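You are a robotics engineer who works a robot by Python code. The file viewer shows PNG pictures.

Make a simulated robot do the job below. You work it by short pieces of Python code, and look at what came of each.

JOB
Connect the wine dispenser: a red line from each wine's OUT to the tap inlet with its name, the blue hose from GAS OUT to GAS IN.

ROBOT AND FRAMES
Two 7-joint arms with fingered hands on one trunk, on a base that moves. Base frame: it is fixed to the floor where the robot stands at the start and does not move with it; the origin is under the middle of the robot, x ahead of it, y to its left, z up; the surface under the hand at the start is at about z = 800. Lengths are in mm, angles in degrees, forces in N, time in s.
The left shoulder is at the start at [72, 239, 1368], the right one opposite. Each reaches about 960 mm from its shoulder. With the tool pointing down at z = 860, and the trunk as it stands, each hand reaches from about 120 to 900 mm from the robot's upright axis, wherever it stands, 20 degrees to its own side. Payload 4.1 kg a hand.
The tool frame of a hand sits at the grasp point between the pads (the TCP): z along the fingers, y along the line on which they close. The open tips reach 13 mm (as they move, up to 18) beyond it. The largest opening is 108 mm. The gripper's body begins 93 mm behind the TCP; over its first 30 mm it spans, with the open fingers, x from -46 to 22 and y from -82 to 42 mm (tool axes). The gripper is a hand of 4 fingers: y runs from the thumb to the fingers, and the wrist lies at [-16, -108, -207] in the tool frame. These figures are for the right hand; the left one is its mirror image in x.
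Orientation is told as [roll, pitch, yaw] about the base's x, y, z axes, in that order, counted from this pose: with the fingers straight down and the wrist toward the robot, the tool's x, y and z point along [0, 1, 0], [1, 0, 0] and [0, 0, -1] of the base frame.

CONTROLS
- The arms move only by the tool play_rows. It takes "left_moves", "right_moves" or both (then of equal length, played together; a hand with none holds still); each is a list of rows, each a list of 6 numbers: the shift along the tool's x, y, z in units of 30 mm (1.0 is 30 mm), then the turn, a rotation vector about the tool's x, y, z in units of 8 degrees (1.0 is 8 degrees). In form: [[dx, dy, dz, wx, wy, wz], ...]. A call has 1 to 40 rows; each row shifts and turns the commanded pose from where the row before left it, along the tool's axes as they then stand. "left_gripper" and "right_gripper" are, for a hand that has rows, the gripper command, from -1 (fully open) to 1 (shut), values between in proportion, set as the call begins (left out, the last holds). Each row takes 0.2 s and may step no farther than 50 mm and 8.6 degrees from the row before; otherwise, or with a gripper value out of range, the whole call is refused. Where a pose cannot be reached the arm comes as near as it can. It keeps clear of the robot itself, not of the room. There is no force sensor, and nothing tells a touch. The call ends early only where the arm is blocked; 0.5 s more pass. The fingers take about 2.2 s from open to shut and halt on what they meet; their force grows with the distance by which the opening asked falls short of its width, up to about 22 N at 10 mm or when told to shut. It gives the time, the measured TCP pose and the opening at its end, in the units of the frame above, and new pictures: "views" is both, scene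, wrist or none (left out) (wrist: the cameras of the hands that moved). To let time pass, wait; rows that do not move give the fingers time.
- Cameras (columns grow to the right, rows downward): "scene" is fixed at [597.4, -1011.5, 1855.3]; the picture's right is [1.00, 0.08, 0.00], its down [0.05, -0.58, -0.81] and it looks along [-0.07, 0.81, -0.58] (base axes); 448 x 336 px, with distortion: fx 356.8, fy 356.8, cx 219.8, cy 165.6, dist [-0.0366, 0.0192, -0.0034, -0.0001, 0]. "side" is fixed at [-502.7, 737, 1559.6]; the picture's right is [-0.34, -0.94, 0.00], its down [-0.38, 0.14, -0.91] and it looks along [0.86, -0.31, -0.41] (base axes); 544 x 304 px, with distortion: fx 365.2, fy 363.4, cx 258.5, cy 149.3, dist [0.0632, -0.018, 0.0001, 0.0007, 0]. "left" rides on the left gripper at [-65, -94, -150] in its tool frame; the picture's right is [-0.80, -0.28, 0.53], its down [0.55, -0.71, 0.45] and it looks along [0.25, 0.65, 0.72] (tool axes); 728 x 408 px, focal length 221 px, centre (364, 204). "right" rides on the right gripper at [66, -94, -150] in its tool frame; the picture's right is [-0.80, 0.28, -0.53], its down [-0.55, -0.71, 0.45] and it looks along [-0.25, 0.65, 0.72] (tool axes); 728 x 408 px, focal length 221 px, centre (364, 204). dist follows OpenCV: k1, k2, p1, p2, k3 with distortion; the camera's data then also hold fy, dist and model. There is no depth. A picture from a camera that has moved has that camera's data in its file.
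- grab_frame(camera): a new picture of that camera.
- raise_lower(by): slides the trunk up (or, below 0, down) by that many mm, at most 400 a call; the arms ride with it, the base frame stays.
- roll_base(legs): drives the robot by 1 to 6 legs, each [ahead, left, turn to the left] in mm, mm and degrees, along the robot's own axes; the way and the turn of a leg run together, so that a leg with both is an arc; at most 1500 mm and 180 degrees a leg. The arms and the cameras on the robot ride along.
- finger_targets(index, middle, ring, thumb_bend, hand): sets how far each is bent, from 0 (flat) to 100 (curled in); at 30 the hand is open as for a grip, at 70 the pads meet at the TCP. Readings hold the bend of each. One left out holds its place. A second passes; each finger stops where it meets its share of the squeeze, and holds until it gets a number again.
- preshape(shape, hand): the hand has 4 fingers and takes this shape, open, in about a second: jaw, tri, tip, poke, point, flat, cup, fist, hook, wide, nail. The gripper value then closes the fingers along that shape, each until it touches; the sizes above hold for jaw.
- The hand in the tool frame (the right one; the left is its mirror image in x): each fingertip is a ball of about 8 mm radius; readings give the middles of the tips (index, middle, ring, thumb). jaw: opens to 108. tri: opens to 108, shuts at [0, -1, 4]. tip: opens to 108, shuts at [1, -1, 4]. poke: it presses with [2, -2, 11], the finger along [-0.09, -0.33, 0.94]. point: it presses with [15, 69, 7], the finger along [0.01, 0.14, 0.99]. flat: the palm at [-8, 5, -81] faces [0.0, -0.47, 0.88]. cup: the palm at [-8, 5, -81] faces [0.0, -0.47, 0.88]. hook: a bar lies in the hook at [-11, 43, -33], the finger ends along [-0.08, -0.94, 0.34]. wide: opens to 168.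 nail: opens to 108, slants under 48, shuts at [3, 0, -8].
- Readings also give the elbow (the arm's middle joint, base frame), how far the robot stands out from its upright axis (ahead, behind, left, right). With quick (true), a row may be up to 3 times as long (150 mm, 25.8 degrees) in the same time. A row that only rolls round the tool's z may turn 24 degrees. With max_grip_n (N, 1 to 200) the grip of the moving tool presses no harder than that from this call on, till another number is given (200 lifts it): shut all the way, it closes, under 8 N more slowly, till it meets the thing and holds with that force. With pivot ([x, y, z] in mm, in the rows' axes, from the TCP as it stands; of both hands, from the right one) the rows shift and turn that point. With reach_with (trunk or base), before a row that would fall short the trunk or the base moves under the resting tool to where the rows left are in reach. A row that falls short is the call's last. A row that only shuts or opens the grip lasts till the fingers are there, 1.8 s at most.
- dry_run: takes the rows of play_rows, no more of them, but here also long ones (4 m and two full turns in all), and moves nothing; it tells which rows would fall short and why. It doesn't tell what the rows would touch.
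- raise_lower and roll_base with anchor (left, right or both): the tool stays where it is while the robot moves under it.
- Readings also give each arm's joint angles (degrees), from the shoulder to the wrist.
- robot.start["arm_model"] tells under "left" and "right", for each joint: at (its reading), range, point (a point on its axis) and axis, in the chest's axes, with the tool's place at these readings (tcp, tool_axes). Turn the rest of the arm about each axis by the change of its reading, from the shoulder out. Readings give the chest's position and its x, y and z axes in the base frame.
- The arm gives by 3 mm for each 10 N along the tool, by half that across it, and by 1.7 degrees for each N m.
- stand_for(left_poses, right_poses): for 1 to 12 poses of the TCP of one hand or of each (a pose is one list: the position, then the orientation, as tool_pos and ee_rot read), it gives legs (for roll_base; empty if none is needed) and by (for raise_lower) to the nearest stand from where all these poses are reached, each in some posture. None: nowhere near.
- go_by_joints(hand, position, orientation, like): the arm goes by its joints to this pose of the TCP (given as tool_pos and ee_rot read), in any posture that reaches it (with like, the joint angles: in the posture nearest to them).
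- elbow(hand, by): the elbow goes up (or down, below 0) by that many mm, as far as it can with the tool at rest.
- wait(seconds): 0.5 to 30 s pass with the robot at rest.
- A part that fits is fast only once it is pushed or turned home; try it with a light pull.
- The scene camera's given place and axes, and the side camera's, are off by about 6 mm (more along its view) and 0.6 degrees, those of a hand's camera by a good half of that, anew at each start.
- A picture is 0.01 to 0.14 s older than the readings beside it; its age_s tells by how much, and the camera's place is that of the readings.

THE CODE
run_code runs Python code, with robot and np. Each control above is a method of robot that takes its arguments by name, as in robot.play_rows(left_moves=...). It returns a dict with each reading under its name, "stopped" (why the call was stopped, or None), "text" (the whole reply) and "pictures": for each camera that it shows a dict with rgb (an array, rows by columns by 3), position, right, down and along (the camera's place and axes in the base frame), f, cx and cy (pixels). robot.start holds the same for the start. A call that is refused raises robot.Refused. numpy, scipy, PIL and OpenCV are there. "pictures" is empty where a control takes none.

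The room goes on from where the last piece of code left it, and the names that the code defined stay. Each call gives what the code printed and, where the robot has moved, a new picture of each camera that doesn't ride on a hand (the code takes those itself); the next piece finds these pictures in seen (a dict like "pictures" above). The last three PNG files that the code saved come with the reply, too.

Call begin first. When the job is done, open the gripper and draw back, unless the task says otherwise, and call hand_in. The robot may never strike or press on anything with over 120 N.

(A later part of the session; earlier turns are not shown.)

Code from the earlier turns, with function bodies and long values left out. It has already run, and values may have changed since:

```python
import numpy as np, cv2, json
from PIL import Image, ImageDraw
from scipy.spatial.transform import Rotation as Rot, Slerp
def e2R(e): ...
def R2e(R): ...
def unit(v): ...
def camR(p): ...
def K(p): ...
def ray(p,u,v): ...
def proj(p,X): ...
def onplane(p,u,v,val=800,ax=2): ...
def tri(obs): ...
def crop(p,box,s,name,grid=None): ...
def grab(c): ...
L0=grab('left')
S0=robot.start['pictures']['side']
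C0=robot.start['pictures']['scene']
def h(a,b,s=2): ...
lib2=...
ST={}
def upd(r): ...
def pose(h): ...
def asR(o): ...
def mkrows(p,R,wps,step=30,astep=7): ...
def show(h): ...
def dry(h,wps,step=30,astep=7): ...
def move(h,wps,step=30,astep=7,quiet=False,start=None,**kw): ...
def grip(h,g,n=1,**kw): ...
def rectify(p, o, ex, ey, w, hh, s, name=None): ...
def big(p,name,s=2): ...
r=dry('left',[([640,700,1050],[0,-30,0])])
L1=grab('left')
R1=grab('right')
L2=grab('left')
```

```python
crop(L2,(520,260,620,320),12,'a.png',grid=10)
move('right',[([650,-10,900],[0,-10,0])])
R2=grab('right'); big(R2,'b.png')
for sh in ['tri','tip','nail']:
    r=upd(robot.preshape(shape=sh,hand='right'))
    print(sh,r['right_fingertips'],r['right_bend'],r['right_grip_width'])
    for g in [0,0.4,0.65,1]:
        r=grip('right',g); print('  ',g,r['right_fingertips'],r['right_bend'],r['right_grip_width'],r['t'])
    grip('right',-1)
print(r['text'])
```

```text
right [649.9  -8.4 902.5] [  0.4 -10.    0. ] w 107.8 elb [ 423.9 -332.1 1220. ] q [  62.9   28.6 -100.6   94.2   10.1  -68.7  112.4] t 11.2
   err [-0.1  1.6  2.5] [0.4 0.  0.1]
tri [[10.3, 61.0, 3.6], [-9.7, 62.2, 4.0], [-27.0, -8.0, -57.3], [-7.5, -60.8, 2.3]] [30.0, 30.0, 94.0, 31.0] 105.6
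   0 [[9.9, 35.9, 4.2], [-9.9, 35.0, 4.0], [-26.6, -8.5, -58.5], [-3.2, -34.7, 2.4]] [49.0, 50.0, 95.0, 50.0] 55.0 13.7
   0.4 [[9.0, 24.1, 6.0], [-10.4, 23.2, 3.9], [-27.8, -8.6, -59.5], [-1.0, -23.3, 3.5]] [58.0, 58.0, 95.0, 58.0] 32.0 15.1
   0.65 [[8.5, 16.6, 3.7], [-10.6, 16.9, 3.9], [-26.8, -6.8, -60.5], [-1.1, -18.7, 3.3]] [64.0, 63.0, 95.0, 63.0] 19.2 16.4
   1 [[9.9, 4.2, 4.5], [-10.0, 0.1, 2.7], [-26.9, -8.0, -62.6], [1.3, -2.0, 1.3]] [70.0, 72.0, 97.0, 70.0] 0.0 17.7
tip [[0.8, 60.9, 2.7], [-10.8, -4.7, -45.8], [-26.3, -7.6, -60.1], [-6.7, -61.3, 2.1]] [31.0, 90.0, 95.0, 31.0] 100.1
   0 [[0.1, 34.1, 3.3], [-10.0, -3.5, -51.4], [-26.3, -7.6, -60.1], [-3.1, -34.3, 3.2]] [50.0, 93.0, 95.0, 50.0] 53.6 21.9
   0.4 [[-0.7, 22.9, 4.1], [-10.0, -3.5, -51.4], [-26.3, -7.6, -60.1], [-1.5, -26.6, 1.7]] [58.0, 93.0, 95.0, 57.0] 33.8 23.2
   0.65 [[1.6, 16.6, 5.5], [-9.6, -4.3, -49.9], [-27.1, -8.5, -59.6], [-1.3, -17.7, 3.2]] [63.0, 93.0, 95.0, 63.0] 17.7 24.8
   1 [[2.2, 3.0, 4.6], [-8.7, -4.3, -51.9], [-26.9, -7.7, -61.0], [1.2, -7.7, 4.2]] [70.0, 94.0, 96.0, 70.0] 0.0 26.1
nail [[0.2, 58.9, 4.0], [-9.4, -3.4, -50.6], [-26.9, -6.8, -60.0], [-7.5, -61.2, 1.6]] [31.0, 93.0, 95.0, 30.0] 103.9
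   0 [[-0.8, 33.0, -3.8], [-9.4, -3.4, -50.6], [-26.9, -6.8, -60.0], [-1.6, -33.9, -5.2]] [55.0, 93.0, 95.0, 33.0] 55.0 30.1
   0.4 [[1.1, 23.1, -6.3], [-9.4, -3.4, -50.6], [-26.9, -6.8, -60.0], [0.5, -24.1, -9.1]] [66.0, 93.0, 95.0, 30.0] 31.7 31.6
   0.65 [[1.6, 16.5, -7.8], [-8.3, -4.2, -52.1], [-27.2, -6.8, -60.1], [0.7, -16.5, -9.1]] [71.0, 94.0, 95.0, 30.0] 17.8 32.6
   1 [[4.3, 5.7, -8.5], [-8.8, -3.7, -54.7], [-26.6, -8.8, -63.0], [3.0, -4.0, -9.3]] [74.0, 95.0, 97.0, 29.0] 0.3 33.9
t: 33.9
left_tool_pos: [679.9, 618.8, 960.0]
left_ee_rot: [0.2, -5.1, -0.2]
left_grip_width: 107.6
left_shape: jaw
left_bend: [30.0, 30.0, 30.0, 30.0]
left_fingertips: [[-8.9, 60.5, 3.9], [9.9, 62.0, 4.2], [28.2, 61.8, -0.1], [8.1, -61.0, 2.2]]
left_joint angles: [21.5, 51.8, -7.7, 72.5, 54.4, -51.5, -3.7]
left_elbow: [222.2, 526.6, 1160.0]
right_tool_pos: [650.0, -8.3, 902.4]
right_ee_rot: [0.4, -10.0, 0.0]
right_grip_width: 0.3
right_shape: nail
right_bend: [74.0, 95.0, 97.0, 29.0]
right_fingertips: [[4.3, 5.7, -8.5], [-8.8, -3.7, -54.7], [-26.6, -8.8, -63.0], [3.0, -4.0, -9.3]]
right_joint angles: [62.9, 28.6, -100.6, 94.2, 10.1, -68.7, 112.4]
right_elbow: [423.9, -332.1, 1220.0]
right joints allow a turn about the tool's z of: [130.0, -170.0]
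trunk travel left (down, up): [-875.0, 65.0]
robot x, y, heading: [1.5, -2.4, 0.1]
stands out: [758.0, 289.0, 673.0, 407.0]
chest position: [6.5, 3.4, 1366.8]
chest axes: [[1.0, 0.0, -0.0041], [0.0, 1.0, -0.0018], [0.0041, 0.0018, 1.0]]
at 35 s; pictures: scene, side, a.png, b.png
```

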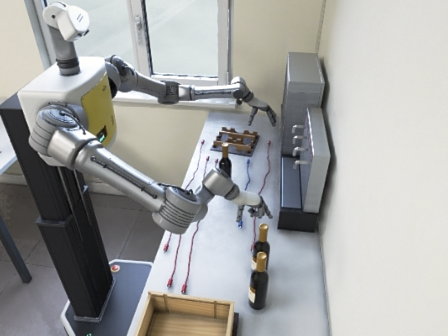

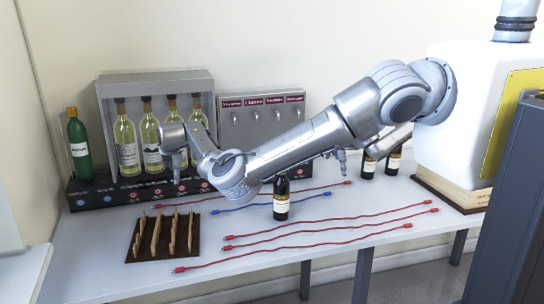

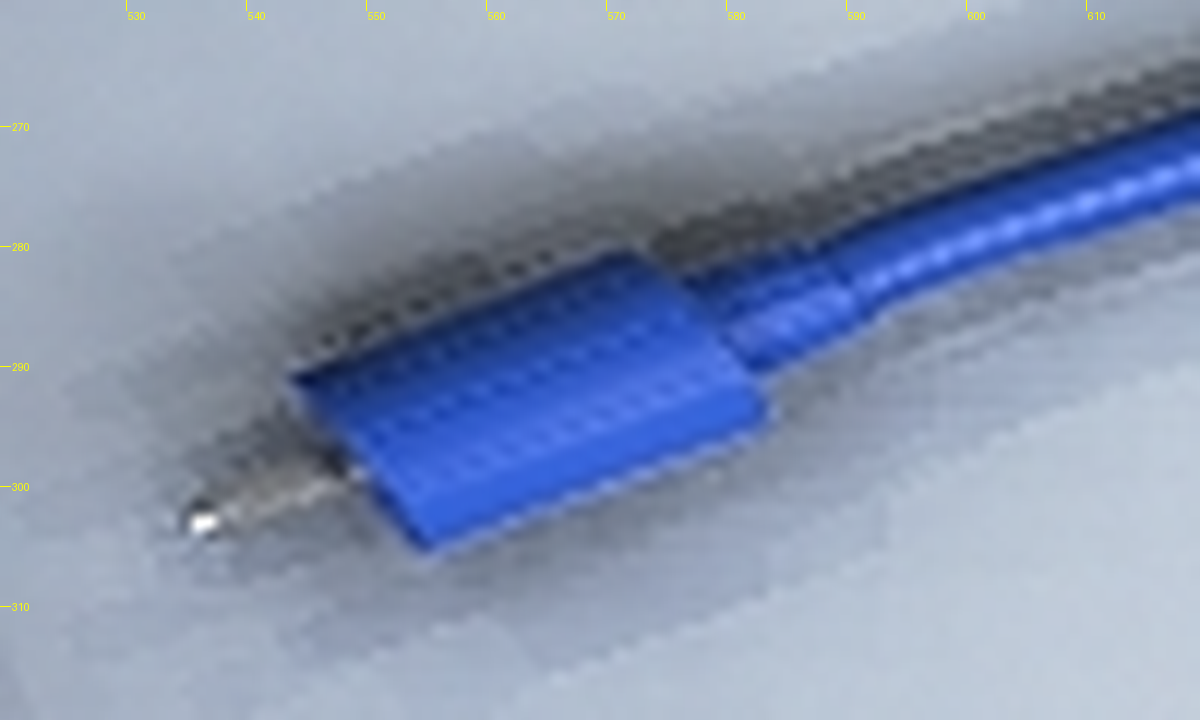

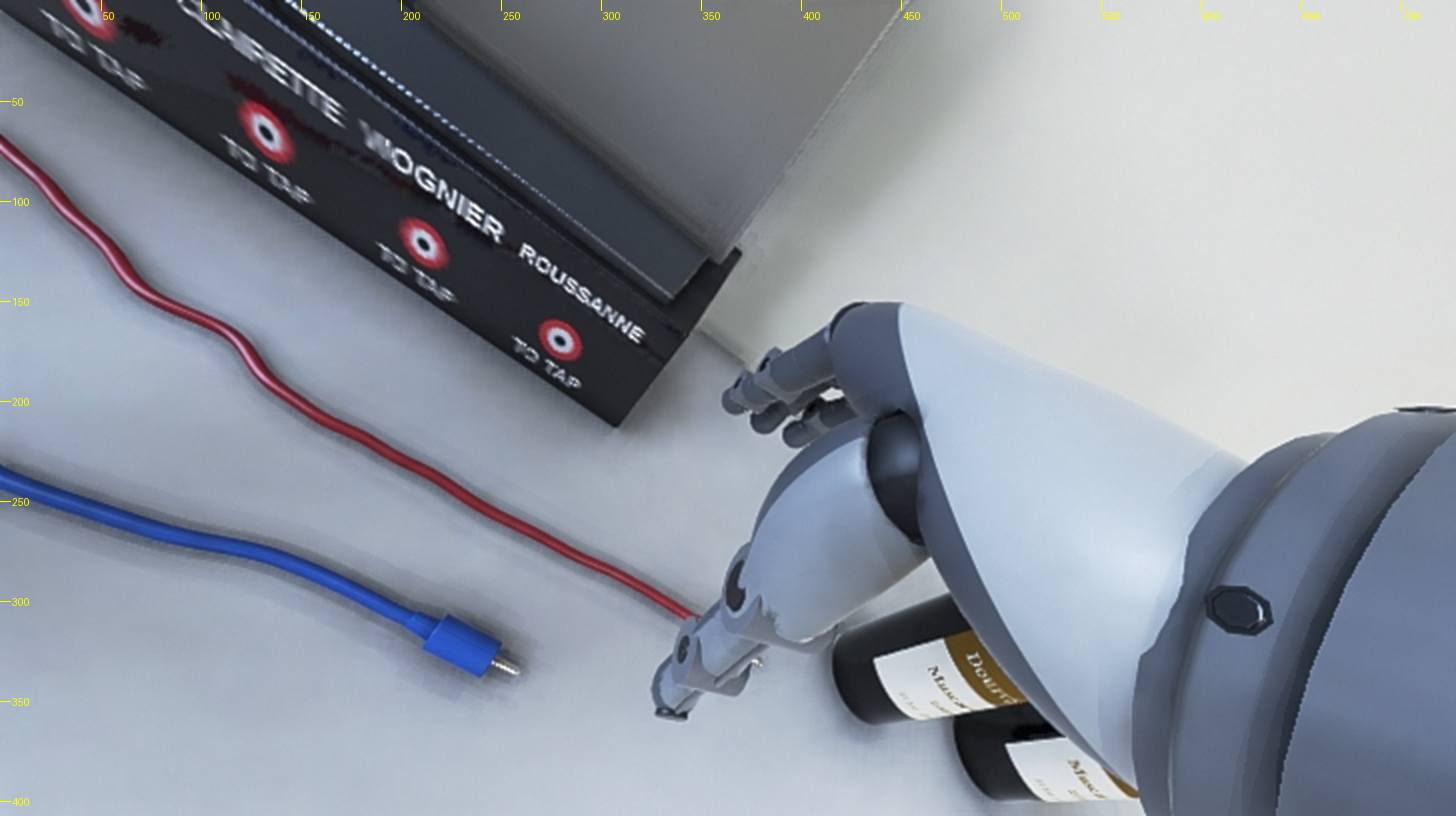

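```python
grip('right',-1); upd(robot.preshape(shape='tip',hand='right')); r=grip('right',0.65)
p=grab('right'); P,R=pose('right')
im=crop(p,(250,150,490,330),6,None,grid=10); d=ImageDraw.Draw(im)
def dot(X,c,r=4):
    u=(proj(p,X)-[250,150]+.5)*6; d.ellipse([u[0]-r,u[1]-r,u[0]+r,u[1]+r],outline=c,width=2)
for t in r['right_fingertips']: dot(P+R@np.array(t),'lime')
for sgn,c in [(1,'red'),(-1,'cyan')]:
    for s in [0,10,20,34]:
        dot(P+R@(np.array([0,0,4])+s*np.array([sgn*.707,0,.707])),c)
im.save('a.png')
pl=grab('left'); big(pl,'b.png')
```

```text
at 39 s; pictures: scene, side, a.png, b.png
```

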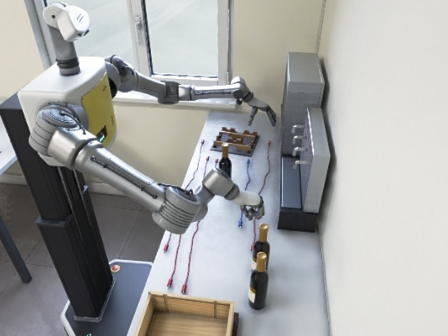

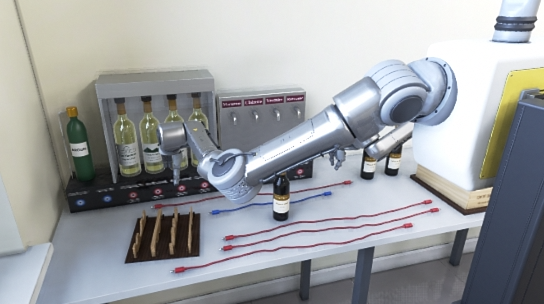

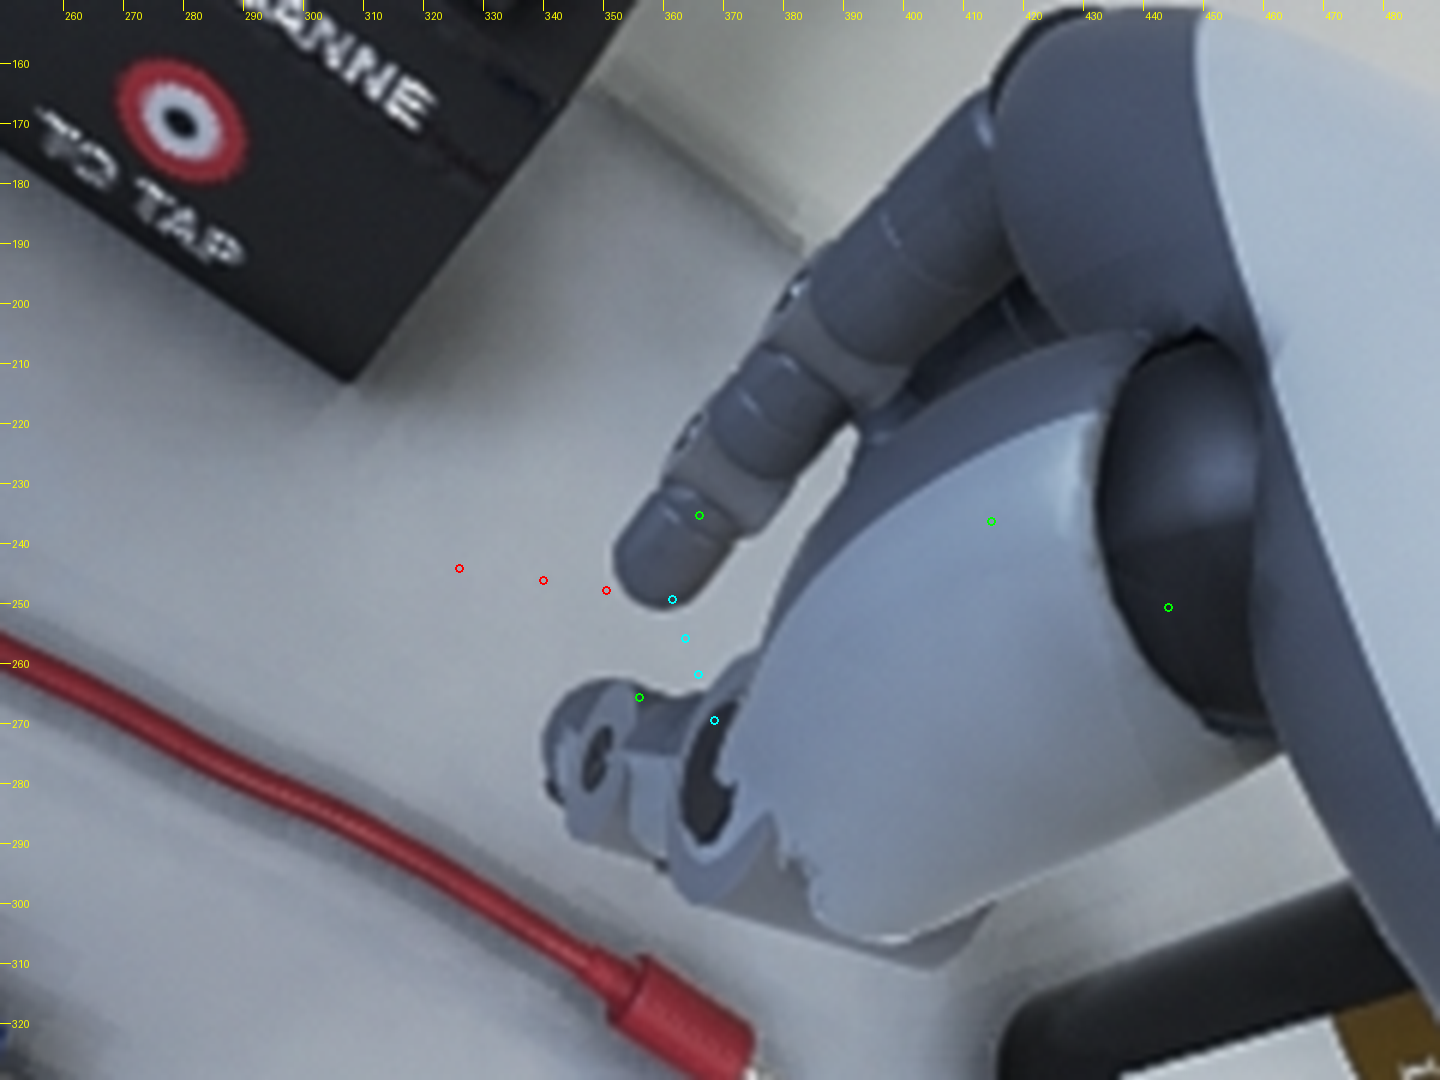

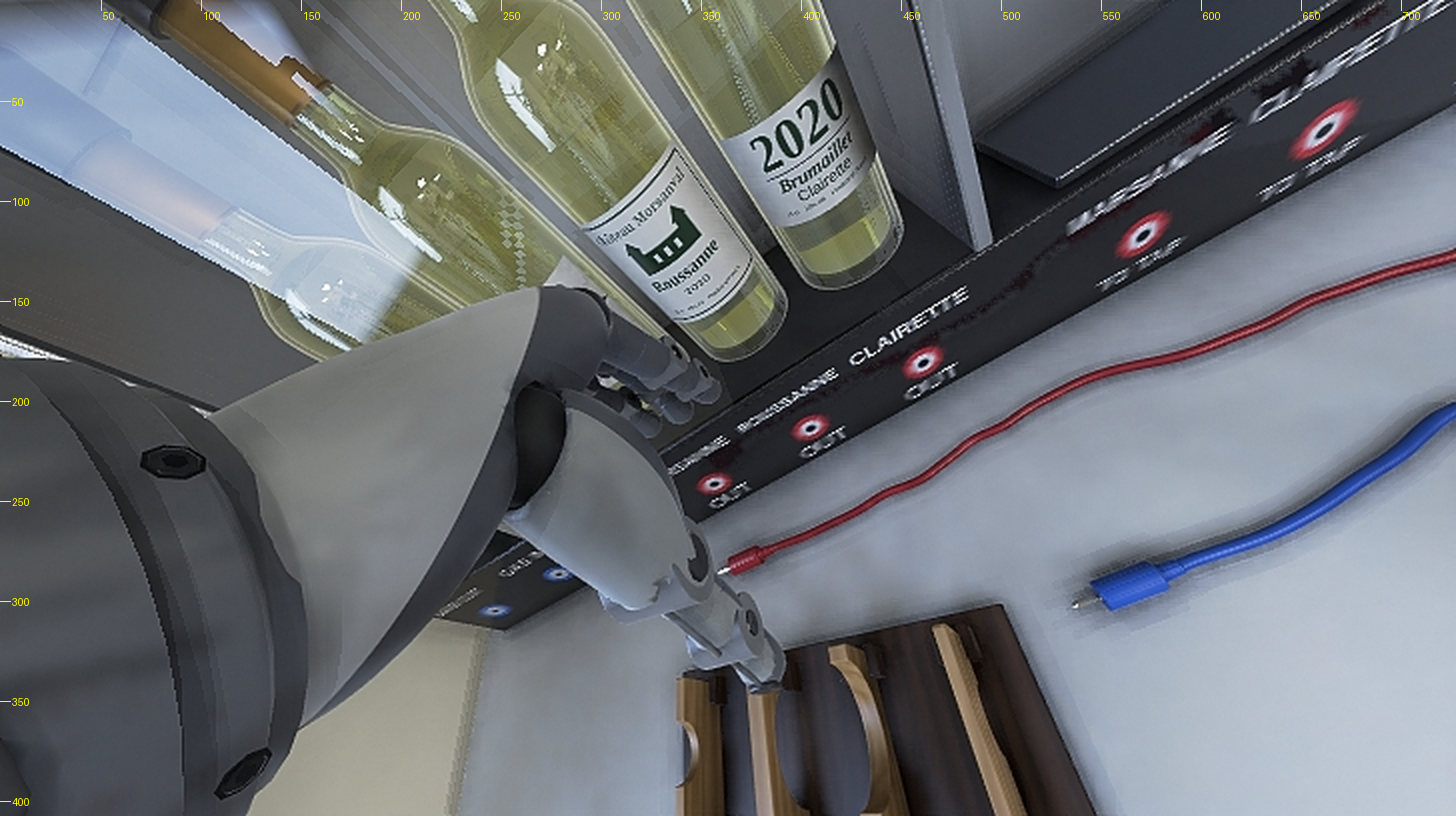

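```python
import time
lib3 = r'''
from scipy.optimize import least_squares
AM=robot.start['arm_model']
def fk(h,q,chest=None):
    m=AM[h]; R=np.eye(3); t=np.zeros(3); pts=[]
    for i in range(7):
        a=np.array(m['axis'][i]); a=a/np.linalg.norm(a); p=np.array(m['point'][i])
        pts.append(R@p+t)
        Ri=Rot.from_rotvec(a*np.radians(q[i]-m['at'][i])).as_matrix()
        t=R@(p-Ri@p)+t; R=R@Ri
    pts.append(R@np.array(m['tcp'])+t); T=R@np.array(m['tool_axes']).T
    cp,cA=(np.array(ST['chest position']),np.array(ST['chest axes']).T) if chest is None else chest
    return np.array(pts)@cA.T+cp, cA@T
def ik(h,P,R,q0,chest=None):
    rg=np.array(AM[h]['range']); q0=np.clip(np.array(q0,float),rg[:,0]+.1,rg[:,1]-.1)
    def f(q):
        p,T=fk(h,q,chest); return np.r_[p[-1]-P,200*Rot.from_matrix(T@R.T).as_rotvec(),0.02*(q-q0)]
    s=least_squares(f,q0,bounds=(rg[:,0],rg[:,1])); return s.x,np.linalg.norm(s.fun[:6])
BOT=[(513,284),(659,-193),(650,-311)]
def sd_box(X,lo,hi):
    d=np.maximum(np.array(lo)-X,X-np.array(hi)); return np.linalg.norm(np.maximum(d,0),axis=1)+np.minimum(d.max(1),0)
def sd_cyl(X,c,r,z0,z1):
    d=np.c_[np.linalg.norm(X[:,:2]-c,axis=1)-r,np.maximum(z0-X[:,2],X[:,2]-z1)]; return np.linalg.norm(np.maximum(d,0),axis=1)+np.minimum(d.max(1),0)
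PO=np.array([750.,93,0]); PYAW=-3.0
def obst(X):
    o={}
    for i,b in enumerate(BOT): o['bot%d'%i]=np.minimum(sd_cyl(X,b,32,800,975),sd_cyl(X,b,15,800,1040))
    Y=(X-PO)@Rot.from_euler('z',PYAW,degrees=True).as_matrix()
    o['plinth']=sd_box(Y,[0,-62,800],[200,905,898])
    o['cab']=sd_box(Y,[3,352,898],[200,750,1280])
    o['tower']=np.minimum(sd_box(Y,[88,-55,898],[200,325,1172]),sd_box(Y,[35,-20,1040],[90,290,1110]))
    o['gas']=sd_box(Y,[40,790,898],[200,905,1200])
    o['wall']=925-Y[:,1]
    o['sill']=sd_box(Y,[-1500,890,830],[-265,1000,870])
    o['table']=sd_box(Y,[-470,-900,760],[220,930,800])
    Z=(X-[408,600,0])@Rot.from_euler('z',-12,degrees=True).as_matrix()
    o['rack']=sd_box(Z,[0,0,800],[230,220,RACKH])
    o['crate']=sd_box(X,[280,-700,800],[600,-350,900])
    return o
RACKH=870
def handsph(h,P,R):
    s=1 if h=='right' else -1
    L=[(66,-94,-150,30),(40,-100,-175,25),(-16,-108,-207,48),(-14,-75,-160,42),(-14,-40,-125,38),(-14,0,-100,36),(-28,15,-85,20),(5,20,-85,20),(-5,-45,-85,26),(-3,-42,-45,14),(2,40,-42,11),(-10,35,-42,11),(-28,35,-45,11),(-27,-8,-58,10)]
    L=np.array(L,float); L[:,0]*=s
    return L[:,:3]@R.T+P,L[:,3]
def armsph(h,q,chest=None):
    p,T=fk(h,q,chest); X=[];r=[]
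    for a,b,ra in [(p[1],p[3],68),(p[3],p[4],62),(p[4],p[5],50),(p[5],p[6],48)]:
        for t in np.linspace(0,1,max(2,int(np.linalg.norm(b-a)/30))): X.append(a+(b-a)*t); r.append(ra)
    return np.array(X),np.array(r)
def allsph(h,q=None,P=None,R=None):
    if q is None: q=ST[h+'_joint angles']
    if P is None: P,R=pose(h)
    X1,r1=handsph(h,P,R); X2,r2=armsph(h,q); return np.r_[X1,X2],np.r_[r1,r2]
def clear(h,q=None,P=None,R=None,other=True):
    X,r=allsph(h,q,P,R); o={k:(v-r) for k,v in obst(X).items()}
    if other:
        X2,r2=allsph('left' if h=='right' else 'right')
        o['other']=(np.linalg.norm(X[:,None]-X2[None],axis=2)-r2[None]).min(1)-r
    return {k:(float(v.min()),int(v.argmin())) for k,v in o.items()}
def check(h,wps,thr=60,start=None,q=None,pr=True):
    p,R=pose(h) if start is None else start
    _,poses=mkrows(p,R,wps,30,7); q=np.array(ST[h+'_joint angles'] if q is None else q); best={}; me=0
    for i,(p,R) in enumerate(poses):
        q,e=ik(h,p,R,q); me=max(me,e)
        for k,(v,j) in clear(h,q,p,R).items():
            if k not in best or v<best[k][0]: best[k]=(round(v),j,i)
    if pr: print(h,'n',len(poses),'ikerr %.1f'%me,'q',q.round(),'elb',fk(h,q)[0][3].round(),{k:v for k,v in best.items() if v[0]<thr})
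    return best,me,q
def now(h,thr=60): print(h,'clear',{k:(round(v[0]),v[1]) for k,v in clear(h).items() if v[0]<thr})
'''
open('lib3.py','w').write(lib3); exec(lib3)
for hh in ['left','right']:
    p,T=fk(hh,ST[hh+'_joint angles']); print(p, pose(hh)[0], R2e(T)); now(hh,150)
print('rack top',tri([(L1,*h(1180,603)),(L2,*h(944,628))]),tri([(L1,*h(1052,626)),(L2,*h(846,648))]),tri([(L1,*h(1236,599)),(L2,*h(1001,604))]))
```

```text
[[  71.9  166.1 1367.1]
 [  79.9  239.3 1368.6]
 [ 114.4  327.6 1303.9]
 [ 225.1  527.8 1160.6]
 [ 330.5  557.9 1148.1]
 [ 551.3  633.7 1160.2]
 [ 588.2  633.9 1119.5]
 [ 678.   618.3  964. ]] [679.9 618.8 960. ] [ 0.3 -5.3 -0.1]
left clear {'plinth': (113, 10), 'cab': (53, 10), 'rack': (117, 9)}
[[  71.9 -165.2 1367. ]
 [  91.2 -235.3 1378.2]
 [ 191.4 -272.1 1335.9]
 [ 428.  -331.5 1220.5]
 [ 458.3 -247.9 1155.1]
 [ 504.8  -28.9 1088.1]
 [ 545.2  -28.4 1050.8]
 [ 648.2  -10.3  903.9]] [650.   -8.3 902.4] [  0.7 -10.3  -0.1]
right clear {'bot1': (105, 6), 'plinth': (81, 10), 'tower': (138, 7), 'table': (125, 9)}
rack top (array([633.5, 583.3, 842.4]), [0.2, 0.2]) (array([646. , 636.1, 840.2]), [1.4, 1.4]) (array([640.5, 554.2, 806. ]), [0.1, 0.1])
at 39 s; pictures: none, as the robot has not moved
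```

```python
RACKH=865
lib4 = r'''
def snap(h):
    r=robot.grab_frame(camera=h); p=r['pictures'][h]
    if h+'_tool_pos' in r: upd(r)
    p['P'],p['R']=pose(h); p['h']=h; p['nom']={k:np.array(p[k]) for k in('position','right','down','along')}; p['f0']=p['f']
    if h in CAL: applycal(p)
    return p
CAL={}
def applycal(p,c=None):
    c=CAL[p['h']] if c is None else c
    M=camR(p['nom']); p['position']=p['nom']['position']+M@c[:3]
    M=M@Rot.from_rotvec(np.radians(c[3:6])).as_matrix()
    p['right'],p['down'],p['along']=M.T; p['f']=p['f0']*(1+c[6]/100)
    return p
def tmpl(blue,s=4):
    n=int(34*s); y,x=(np.mgrid[:n,:n]-(n-1)/2)/s; r=np.hypot(x,y)
    T=np.zeros((n,n,3),np.float32)+40
    T[r<14]=(60,110,200) if blue else (180,55,70); T[r<8.5]=(190,195,210); T[r<3.8]=25
    return cv2.GaussianBlur(T,(0,0),s*1.0)
def findport(p,X,blue=False,W=64,s=4):
    ex=Rot.from_euler('z',PYAW,degrees=True).apply([0,-1,0]); ey=np.array([0,0,-1.])
    u=proj(p,X); c=(X-p['position'])@camR(p)
    if c[2]<20 or not(14<u[0]<714 and 14<u[1]<394): return None
    o=X-ex*W/2-ey*W/2
    im=rectify(p,o,ex,ey,W,W,s).astype(np.float32); T=tmpl(blue,s)
    m=cv2.matchTemplate(im,T,cv2.TM_CCOEFF_NORMED); _,sc,_,(i,j)=cv2.minMaxLoc(m)
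    if not(0<i<m.shape[1]-1 and 0<j<m.shape[0]-1): return None
    di=.5*(m[j,i-1]-m[j,i+1])/(m[j,i-1]-2*m[j,i]+m[j,i+1]); dj=.5*(m[j-1,i]-m[j+1,i])/(m[j-1,i]-2*m[j,i]+m[j+1,i])
    a=(i+di+T.shape[1]/2)/s; b=(j+dj+T.shape[0]/2)/s
    Y=o+ex*a+ey*b
    return proj(p,Y),sc,Y
NAMES=['tRou','tVio','tCla','tMar','oCla','oRou','oMar','oVio','gIn','gOut']
def TO(yaw,tilt,h,roll=0):
    # plug direction yaw (deg, base), option-1 grasp: ring side toward the pin
    s=1 if h=='right' else -1
    return Rot.from_euler('z',yaw,degrees=True).as_matrix()@Rot.from_euler('x',roll,degrees=True).as_matrix()@Rot.from_euler('y',-tilt,degrees=True).as_matrix()@e2R([0,0,90*s])
'''
open('lib4.py','w').write(lib4); exec(lib4)
PORT=np.array([[750,93,838],[755,183,838],[760,273,838],[765,363,838],[772,503,838],[777,593,838],[782,683,838],[787,773,838],[792,868,838],[797,958,838]],float)
shots=[]
def shot(hh):
    p=snap(hh); shots.append(p); return p
shot('left'); shot('right')
upd(robot.preshape(shape='tip',hand='left')); grip('left',0.5)
wl=[([680,600,900],TO(-3,35,'left')),([690,720,900],TO(-3,35,'left')),([670,560,930],TO(10,45,'left',10)),([650,620,900],[0,-35,-40]),([660,680,920],[10,-40,0]),([690,800,930],[0,-15,20]),([700,780,950],[-15,0,50])]
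st=None;q=None
for w in wl:
    b,me,q=check('left',[w],start=st,q=q); st=(np.array(w[0],float),asR(w[1]))
```

```text
left n 14 ikerr 11.8 q [  44.   47.   -4.   21.   90.  -79. -147.] elb [ 342.  482. 1221.] {'cab': (55, 10, 0), 'rack': (59, 10, 13)}
left n 5 ikerr 70.7 q [  42.   52.   -4.   21.   90.  -71. -150.] elb [ 322.  507. 1232.] {'rack': (57, 10, 3)}
left n 6 ikerr 47.7 q [  15.   47.    0.   78.   77.  -58. -111.] elb [ 196.  512. 1124.] {}
left n 10 ikerr 23.7 q [  35.   46.   29.   21.   89.  -77. -102.] elb [ 296.  502. 1188.] {'rack': (34, 9, 9)}
left n 7 ikerr 42.4 q [  38.   50.  -16.    2.  164.  -52. -124.] elb [ 309.  499. 1200.] {'rack': (36, 9, 0)}
left n 5 ikerr 36.6 q [ 43.  54. -30.  21.  92. -23. -30.] elb [ 321.  508. 1231.] {'rack': (56, 9, 0)}
left n 5 ikerr 8.4 q [ 50.  55. -63.  21.  91. -29.  30.] elb [ 343.  498. 1254.] {}
at 42 s; pictures: scene, side
```

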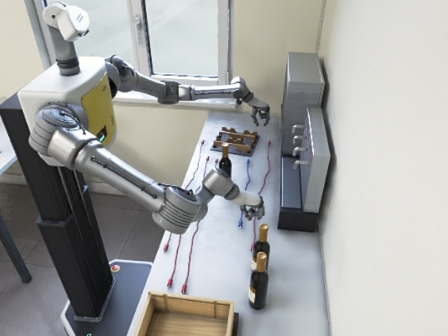

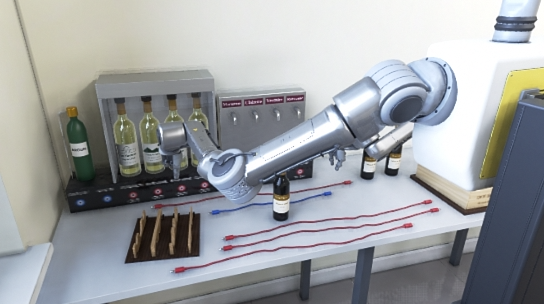

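```python
for z in [150,200,250,300]:
    print(z,[onplane(C0,*h(*a,3),z).round() for a in [(457,790),(330,780),(185,950),(205,905),(345,805)]])
print('leg edges from side at x=330',[onplane(S0,*h(*a,3),330,0).round() for a in [(1076,752),(1121,745),(1058,900),(1103,900)]])
print('leg from left cam at x=330',[onplane(L0,*h(*a),330,0).round() for a in [(1277,712),(1315,700),(1275,810),(1313,810)]])
print('leg from side at x=300',[onplane(S0,*h(*a,3),300,0).round() for a in [(1076,752),(1121,745),(1058,900),(1103,900)]])
print('leg from left cam at x=300',[onplane(L0,*h(*a),300,0).round() for a in [(1277,712),(1315,700),(1275,810),(1313,810)]])
crop(L0,(500,300,728,408),6,'a.png',grid=20)
def test(hh,P,R,by,dz,q0,bx=0):
    ch=(np.array([5+bx,by+5,1367+dz]),np.eye(3))
    q,e=ik(hh,np.array(P,float),R,q0,ch); p,_=fk(hh,q,ch)
    print(hh,P,'base',by,dz,'e %.0f'%e,'q',q.round(),'elb',p[3].round(),'wr',p[5].round())
for by,dz in [(300,-100),(350,-100),(350,-50)]:
    for y,roll in [(773,0),(773,25),(503,0),(868,35)]:
        test('left',[765,y,840],TO(-3,35,'left',roll),by,dz,[20,50,0,70,70,-60,-110])
    for y in [93,365]:
        test('right',[735,y,840],TO(-3,35,'right',0),by,dz,[60,30,-90,90,10,-70,150])
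```

```text
150 [array([ 83., 323., 150.]), array([-177.,  325.,  150.]), array([-307.,  -60.,  150.]), array([-309.,   28.,  150.]), array([-128.,  268.,  150.])]
200 [array([ 98., 284., 200.]), array([-155.,  286.,  200.]), array([-280.,  -88.,  200.]), array([-282.,   -2.,  200.]), array([-106.,  230.,  200.])]
250 [array([113., 245., 250.]), array([-132.,  247.,  250.]), array([-254., -116.,  250.]), array([-256.,  -33.,  250.]), array([-85., 193., 250.])]
300 [array([128., 206., 300.]), array([-109.,  208.,  300.]), array([-227., -144.,  300.]), array([-229.,  -63.,  300.]), array([-64., 155., 300.])]
leg edges from side at x=330 [array([330.,  66., 726.]), array([330.,   5., 719.]), array([330.,  65., 501.]), array([330.,  -3., 477.])]
leg from left cam at x=330 [array([330., 311., 949.]), array([330., 287., 953.]), array([ 330.,  389., 1186.]), array([ 330.,  380., 1200.])]
leg from side at x=300 [array([300.,  91., 756.]), array([300.,  31., 749.]), array([300.,  89., 539.]), array([300.,  24., 516.])]
leg from left cam at x=300 [array([300., 252., 680.]), array([300., 217., 686.]), array([ 300.,  368., 1030.]), array([ 300.,  355., 1051.])]
left [765, 773, 840] base 300 -100 e 0 q [  46.   38.   -3.   35.   81.  -76. -129.] elb [ 368.  735. 1102.] wr [ 665.  887. 1019.]
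left [765, 773, 840] base 300 -100 e 0 q [  37.   39.  -16.   64.   60.  -67. -108.] elb [ 322.  750. 1056.] wr [ 661.  801. 1048.]
left [765, 503, 840] base 300 -100 e 0 q [ 35.  23. -16.  77.  62. -64. -89.] elb [325. 658. 998.] wr [ 665.  617. 1019.]
left [765, 868, 840] base 300 -100 e 0 q [  40.   42.  -18.   53.   58.  -64. -118.] elb [ 332.  761. 1080.] wr [ 659.  860. 1049.]
right [735, 93, 840] base 300 -100 e 0 q [ 58.  52. -90.  71. -31.  14.  57.] elb [ 370. -171. 1166.] wr [ 624.   -9. 1019.]
right [735, 365, 840] base 300 -100 e 0 q [  79.   23. -116.   63.  -34.   -2.   90.] elb [ 466.   33. 1204.] wr [ 624.  262. 1019.]
left [765, 773, 840] base 350 -100 e 0 q [  40.   36.   -5.   53.   80.  -73. -117.] elb [ 340.  784. 1062.] wr [ 665.  887. 1019.]
left [765, 773, 840] base 350 -100 e 0 q [  35.   36.  -17.   71.   55.  -68. -101.] elb [ 318.  786. 1040.] wr [ 661.  801. 1048.]
left [765, 503, 840] base 350 -100 e 0 q [ 35.  19. -17.  77.  56. -63. -85.] elb [329. 679. 991.] wr [ 665.  617. 1019.]
left [765, 868, 840] base 350 -100 e 0 q [  37.   40.  -19.   63.   53.  -65. -109.] elb [ 321.  805. 1060.] wr [ 659.  860. 1049.]
right [735, 93, 840] base 350 -100 e 0 q [ 55.  55. -87.  69. -28.  19.  50.] elb [ 351. -141. 1163.] wr [ 624.   -9. 1019.]
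right [735, 365, 840] base 350 -100 e 0 q [  76.   30. -112.   67.  -37.   -1.   86.] elb [ 458.   36. 1200.] wr [ 624.  262. 1019.]
left [765, 773, 840] base 350 -50 e 0 q [  43.   33.   -4.   38.   80.  -70. -128.] elb [ 361.  761. 1119.] wr [ 665.  887. 1019.]
left [765, 773, 840] base 350 -50 e 0 q [  35.   34.  -18.   63.   55.  -63. -106.] elb [ 321.  769. 1079.] wr [ 661.  801. 1048.]
left [765, 503, 840] base 350 -50 e 0 q [ 35.  17. -17.  70.  57. -59. -92.] elb [ 326.  666. 1035.] wr [ 665.  617. 1019.]
left [765, 868, 840] base 350 -50 e 0 q [  37.   37.  -20.   54.   53.  -59. -114.] elb [ 328.  786. 1101.] wr [ 659.  860. 1049.]
right [735, 93, 840] base 350 -50 e 0 q [ 50.  50. -84.  63. -25.  20.  43.] elb [ 348. -122. 1172.] wr [ 624.   -9. 1019.]
right [735, 365, 840] base 350 -50 e 0 q [  67.   26. -105.   59.  -37.    1.   78.] elb [ 441.   42. 1192.] wr [ 624.  262. 1019.]
at 42 s; pictures: a.png
```

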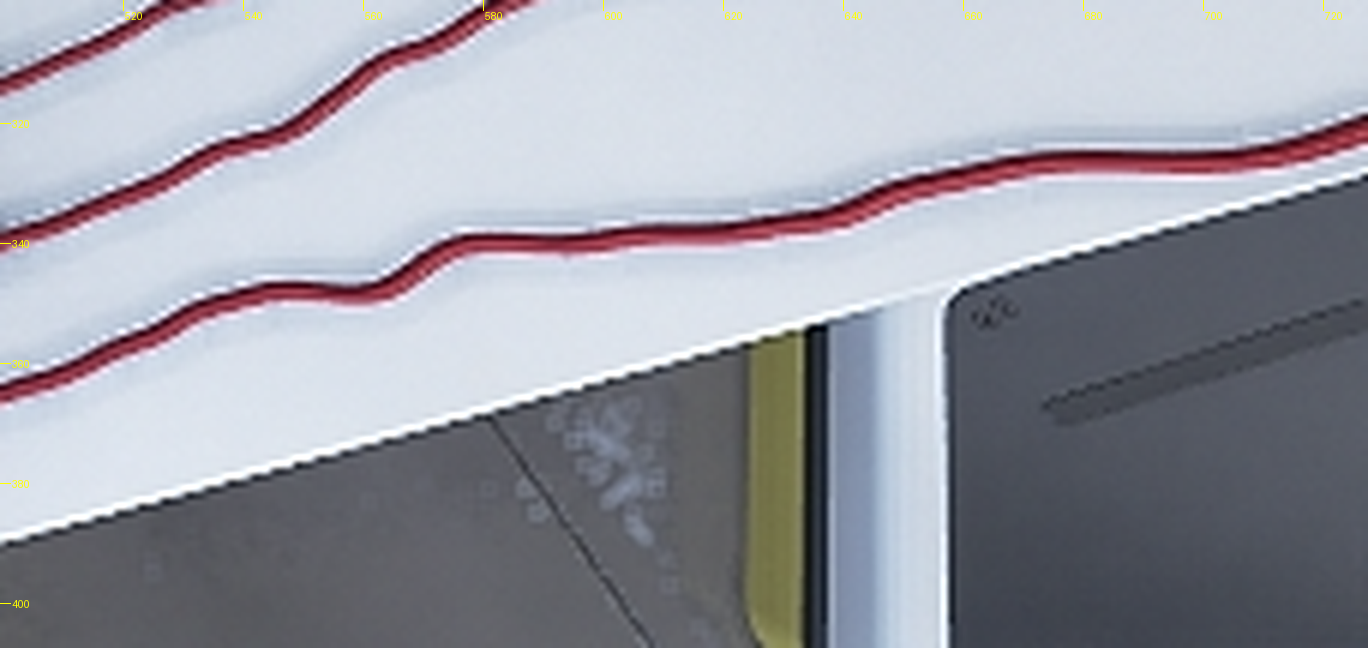

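```python
wl=[([620,600,1150],[0,-10,0]),([580,350,1200],[0,-10,0])]
wr=[([620,-10,1150],[0,-10,0]),([580,-250,1200],[0,-10,0])]
check('right',wr); move('right',wr); now('right')
check('left',wl); move('left',wl); now('left')
print(ST['stands out'])
```

```text
right n 18 ikerr 0.0 q [ 75.  82. -85. 140.  34. -68.  93.] elb [ 280. -565. 1437.] {}
right [ 582.2 -253.2 1200.1] [  0.2 -10.2   0.1] w 18.4 elb [ 273.7 -567.1 1437.7] q [ 73.7  82.2 -83.8 140.3  33.4 -66.9  92.4] t 46.2
   err [ 2.2 -3.2  0.1] [ 0.2 -0.2  0.1]
right clear {}
left n 16 ikerr 0.0 q [ 22.  57. -10. 134.  39. -89.  46.] elb [ 219.  546. 1193.] {}
left [ 582.2  351.5 1198.6] [ 0.1 -9.8  0.3] w 25.9 elb [ 218.6  549.3 1198.8] q [ 22.5  58.1 -10.3 134.8  39.8 -89.4  47.4] t 50.6
   err [ 2.2  1.5 -1.4] [0.1 0.2 0.3]
left clear {}
[626.0, 289.0, 635.0, 642.0]
at 51 s; pictures: scene, side
```

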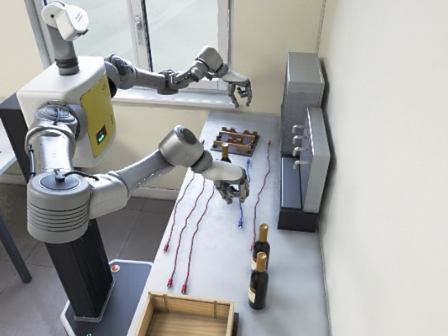

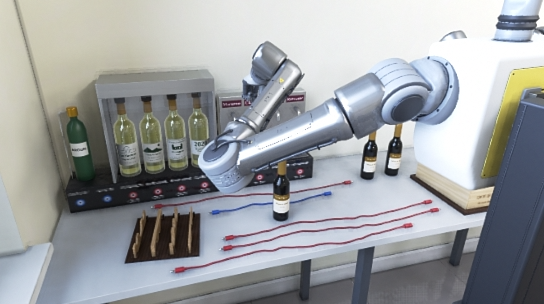

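```python
if ST['stands out'][2]<620 and ST['left_tool_pos'][2]>1150 and ST['right_tool_pos'][2]>1150:
    r=upd(robot.roll_base(legs=[[-5,350,0]])); print(r['text'])
```

```text
at 51 s; pictures: none, as the robot has not moved
```

```python
r=upd(robot.elbow(hand='left',by=-70)); show('left'); print(ST['stands out']); now('left',100)
if ST['stands out'][2]<610:
    r=upd(robot.roll_base(legs=[[-5,350,0]])); print(r['text'])
```

```text
left [ 583.1  351.8 1198.4] [-0.2 -9.7  0.2] w 25.9 elb [ 247.   482.7 1127.1] q [  23.5   42.3   -1.5  133.9   33.9 -101.2   34.4] t 51.5
[626.0, 289.0, 565.0, 642.0]
left clear {}
t: 54.0
left_tool_pos: [580.2, 692.7, 1201.5]
left_ee_rot: [0.2, -9.8, 0.1]
left_grip_width: 25.9
left_shape: tip
left_bend: [60.0, 93.0, 95.0, 61.0]
left_fingertips: [[-0.2, 20.8, 4.2], [9.2, -4.0, -50.8], [26.8, -7.6, -60.0], [1.1, -22.2, 3.6]]
left_joint angles: [23.7, 42.4, -1.7, 133.9, 33.8, -101.3, 34.5]
left_elbow: [244.4, 831.8, 1125.5]
right_tool_pos: [577.8, 87.0, 1197.6]
right_ee_rot: [0.4, -10.1, -0.2]
right_grip_width: 18.4
right_shape: tip
right_bend: [63.0, 93.0, 95.0, 63.0]
right_fingertips: [[1.3, 17.0, 3.8], [-9.4, -4.3, -51.0], [-27.2, -8.1, -60.6], [-0.7, -17.4, 3.3]]
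right_joint angles: [73.9, 82.2, -83.7, 140.2, 33.8, -67.0, 92.2]
right_elbow: [270.0, -223.9, 1433.6]
trunk travel left (down, up): [-876.0, 64.0]
robot x, y, heading: [-1.7, 344.2, -0.1]
stands out: [626.0, 289.0, 563.0, 645.0]
chest position: [1.3, 343.0, 1369.7]
chest axes: [[1.0, -0.0033, -0.0036], [0.0033, 1.0, 0.0024], [0.0035, -0.0024, 1.0]]
at 54 s; pictures: scene, side
```

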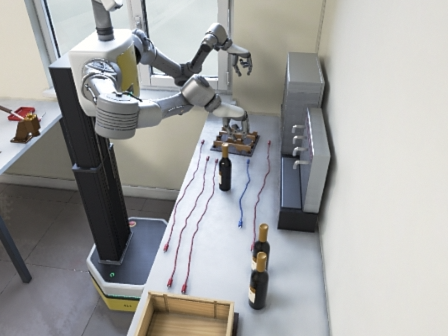

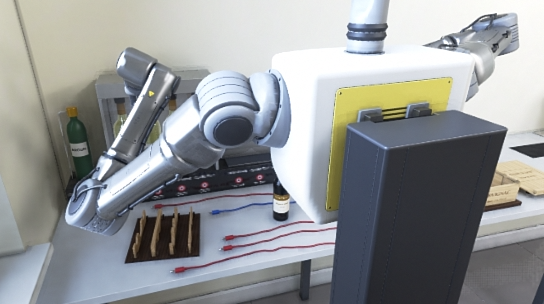

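```python
r=upd(robot.raise_lower(by=-70)); show('left'); show('right'); now('left',100); now('right',100)
shots_old=shots; shots=[]
wl=[([660,680,960],[0,-25,0]),([660,620,910],[0,-35,-40]),([690,600,910],TO(-3,35,'left')),([700,720,910],TO(-3,35,'left',20)),([680,560,930],TO(10,45,'left',30)),([650,680,930],[10,-40,0]),([690,800,940],[0,-15,20]),([700,780,950],[-15,0,50]),([690,680,950],[0,0,0])]
st=None;q=None
for w in wl:
    b,me,q=check('left',[w],start=st,q=q); st=(np.array(w[0],float),asR(w[1]))
```

```text
left [ 578.2  695.7 1130.2] [ 0.1 -9.8  0.2] w 25.9 elb [ 245.4  830.2 1059.2] q [  23.8   42.6   -1.7  134.    33.9 -101.4   34.7] t 55.4
right [ 577.9   90.4 1130.5] [  0.2 -10.3  -0.2] w 18.4 elb [ 268.9 -221.4 1365.8] q [ 74.1  82.3 -83.8 140.3  33.8 -67.   92.3] t 55.4
left clear {}
right clear {}
left n 7 ikerr 0.0 q [ 10.  28. -11. 112.   6. -56.  27.] elb [168. 752. 970.] {}
left n 6 ikerr 0.0 q [ 24.  61. -50. 101.  57.  -1.   2.] elb [ 214.  895. 1129.] {'rack': (44, 9, 5)}
left n 9 ikerr 0.0 q [  72.   64. -113.   93.   34.   10.   -3.] elb [ 357.  851. 1296.] {'rack': (46, 9, 0)}
left n 5 ikerr 0.0 q [  85.   64. -133.   90.   30.    7.   -2.] elb [ 364.  841. 1353.] {'rack': (53, 10, 4)}
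left n 6 ikerr 0.0 q [  82.   54. -118.  108.   20.  -40.   13.] elb [ 408.  789. 1322.] {'rack': (55, 10, 0)}
left n 15 ikerr 0.0 q [ 24.  60. -63. 103. -39. -56. 104.] elb [ 213.  890. 1118.] {'rack': (58, 9, 14)}
left n 5 ikerr 0.0 q [ 37.  70. -63.  99.  12. -51.  92.] elb [ 246.  912. 1203.] {}
left n 5 ikerr 0.0 q [ 40.  65. -56.  98.  31. -68. 108.] elb [ 274.  892. 1190.] {}
left n 8 ikerr 0.0 q [ 50.  65. -68. 103.  40. -52.  65.] elb [ 304.  883. 1224.] {'cab': (43, 10, 7)}
at 55 s; pictures: scene, side
```

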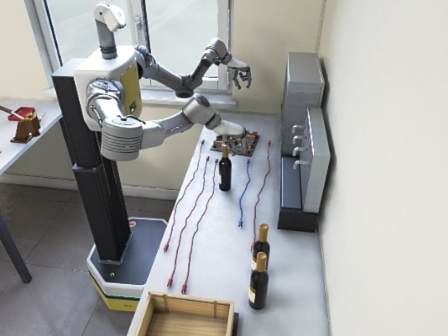

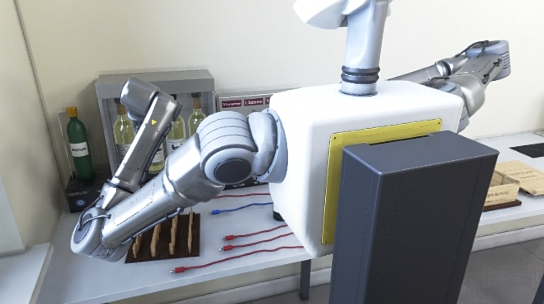

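```python
lib5 = r'''
CMD={}
def sync(h): CMD[h]=pose(h)
def cmd(h):
    if h not in CMD: sync(h)
    return CMD[h]
def blend(h,a=0.4):
    p,R=CMD[h]; pm,Rm=pose(h)
    CMD[h]=(p+a*(pm-p),Rot.from_rotvec(a*Rot.from_matrix(Rm@R.T).as_rotvec()).as_matrix()@R)
class Guard(Exception): pass
def go(h,wps,step=30,astep=7,chunk=5,lim=8,ign=(),bl=0.4,quiet=False,guard=True,**kw):
    p,R=cmd(h); rows,poses=mkrows(p,R,wps,step,astep)
    if not guard: chunk=40
    for i in range(0,len(rows),chunk):
        if guard:
            q=np.array(ST[h+'_joint angles'])
            for (pp,RR) in poses[i:i+chunk]:
                q,e=ik(h,pp,RR,q)
                bad={k:(round(v[0]),v[1]) for k,v in clear(h,q,pp,RR).items() if v[0]<lim and k not in ign}
                if bad or e>15:
                    show(h); raise Guard('row %d of %d: %s ikerr %.0f q %s'%(i,len(rows),bad,e,q.round()))
        r=upd(robot.play_rows(**{h+'_moves':rows[i:i+chunk]},**kw))
        CMD[h]=poses[min(i+chunk,len(rows))-1]
        if r.get('stopped') or np.linalg.norm(pose(h)[0]-CMD[h][0])>12:
            print(r['text'][:600]); print('wanted',CMD[h][0]); sync(h); raise Guard('stopped')
    p,R=pose(h); e=p-CMD[h][0]; ea=np.degrees(Rot.from_matrix(R@CMD[h][1].T).as_rotvec())
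    if not quiet: show(h); print('   err',e,ea,{k:(round(v[0]),v[1]) for k,v in clear(h).items() if v[0]<40})
    if bl: blend(h,bl)
    return r
def rel(h,d,**kw):
    p,R=cmd(h); return go(h,[(p+np.array(d,float),R)],**kw)
'''
open('lib5.py','w').write(lib5); exec(lib5)
for w in wl:
    go('left',[w]); shot('left')
def sheet(ps,name,cols=2):
    ims=[p['rgb'] if isinstance(p,dict) else np.array(p) for p in ps]
    while len(ims)%cols: ims.append(ims[0]*0)
    Image.fromarray(np.vstack([np.hstack(ims[i:i+cols]) for i in range(0,len(ims),cols)])).save(name)
sheet(shots[:4],'a.png'); sheet(shots[4:],'b.png')
```

```text
left [661.4 679.9 958.4] [  0.1 -24.9  -0.1] w 25.9 elb [165.7 753.8 971.1] q [  9.9  28.  -11.3 112.5   5.8 -56.6  27.4] t 57.7
   err [ 1.4 -0.1 -1.6] [ 0.1  0.1 -0.1] {}
left [660.1 620.9 910.6] [  0.  -35.3 -39.8] w 25.9 elb [ 205.2  894.8 1115.1] q [ 21.3  59.7 -44.5 102.5  65.5  -5.   -7.8] t 60.1
   err [0.1 0.9 0.6] [-0.2 -0.2  0.2] {}
left [691.4 599.5 910.6] [ 35.    0.  -93.2] w 25.9 elb [ 357.8  852.3 1304.2] q [  74.4   63.8 -114.    96.7   46.3    7.8  -14.3] t 62.9
   err [ 1.4 -0.5  0.6] [ 0.  -0.  -0.2] {}
left [700.9 718.8 909.8] [ 35.1  20.2 -93.3] w 25.9 elb [ 363.2  847.6 1358.7] q [  86.2   64.4 -133.2   92.7   40.6    4.3  -12.8] t 64.4
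   err [ 0.9 -1.2 -0.2] [ 0.2 -0.1 -0.3] {}
left [681.9 559.9 931.2] [ 44.8  30.  -80.2] w 25.9 elb [ 395.8  809.7 1291.7] q [  75.5   55.3 -107.8  109.1   23.8  -44.4    3.2] t 67.1
   err [ 1.9 -0.1  1.2] [-0.   0.2 -0.1] {}
left [648.5 680.8 928.8] [  9.8 -39.9  -0.1] w 25.9 elb [ 180.   876.5 1072.5] q [ 15.5  54.1 -49.5 103.6 -39.8 -51.5  94.1] t 72.1
   err [-1.5  0.8 -1.2] [-0.2  0.1 -0.2] {}
left [688.3 801.1 940.2] [  0.  -14.8  20. ] w 25.9 elb [ 228.5  904.2 1160.4] q [ 28.5  64.8 -48.8 100.3  12.1 -55.5  81.3] t 73.6
   err [-1.7  1.1  0.2] [-0.1  0.2  0. ] {}
left [699.5 780.5 950.3] [-14.9  -0.3  50.1] w 25.9 elb [ 263.2  878.7 1138.1] q [ 32.2  57.6 -41.1  98.4  26.  -74.4  98.8] t 75.0
   err [-0.5  0.5  0.3] [ 0.3 -0.1  0.1] {}
left [689.6 678.8 950.5] [-0.1  0.1  0.3] w 25.9 elb [ 289.4  876.7 1174.9] q [ 40.9  60.5 -53.1 103.5  38.2 -60.2  57.3] t 78.1
   err [-0.4 -1.2  0.5] [-0.1  0.1  0.3] {}
at 78 s; pictures: scene, side, a.png, b.png
```

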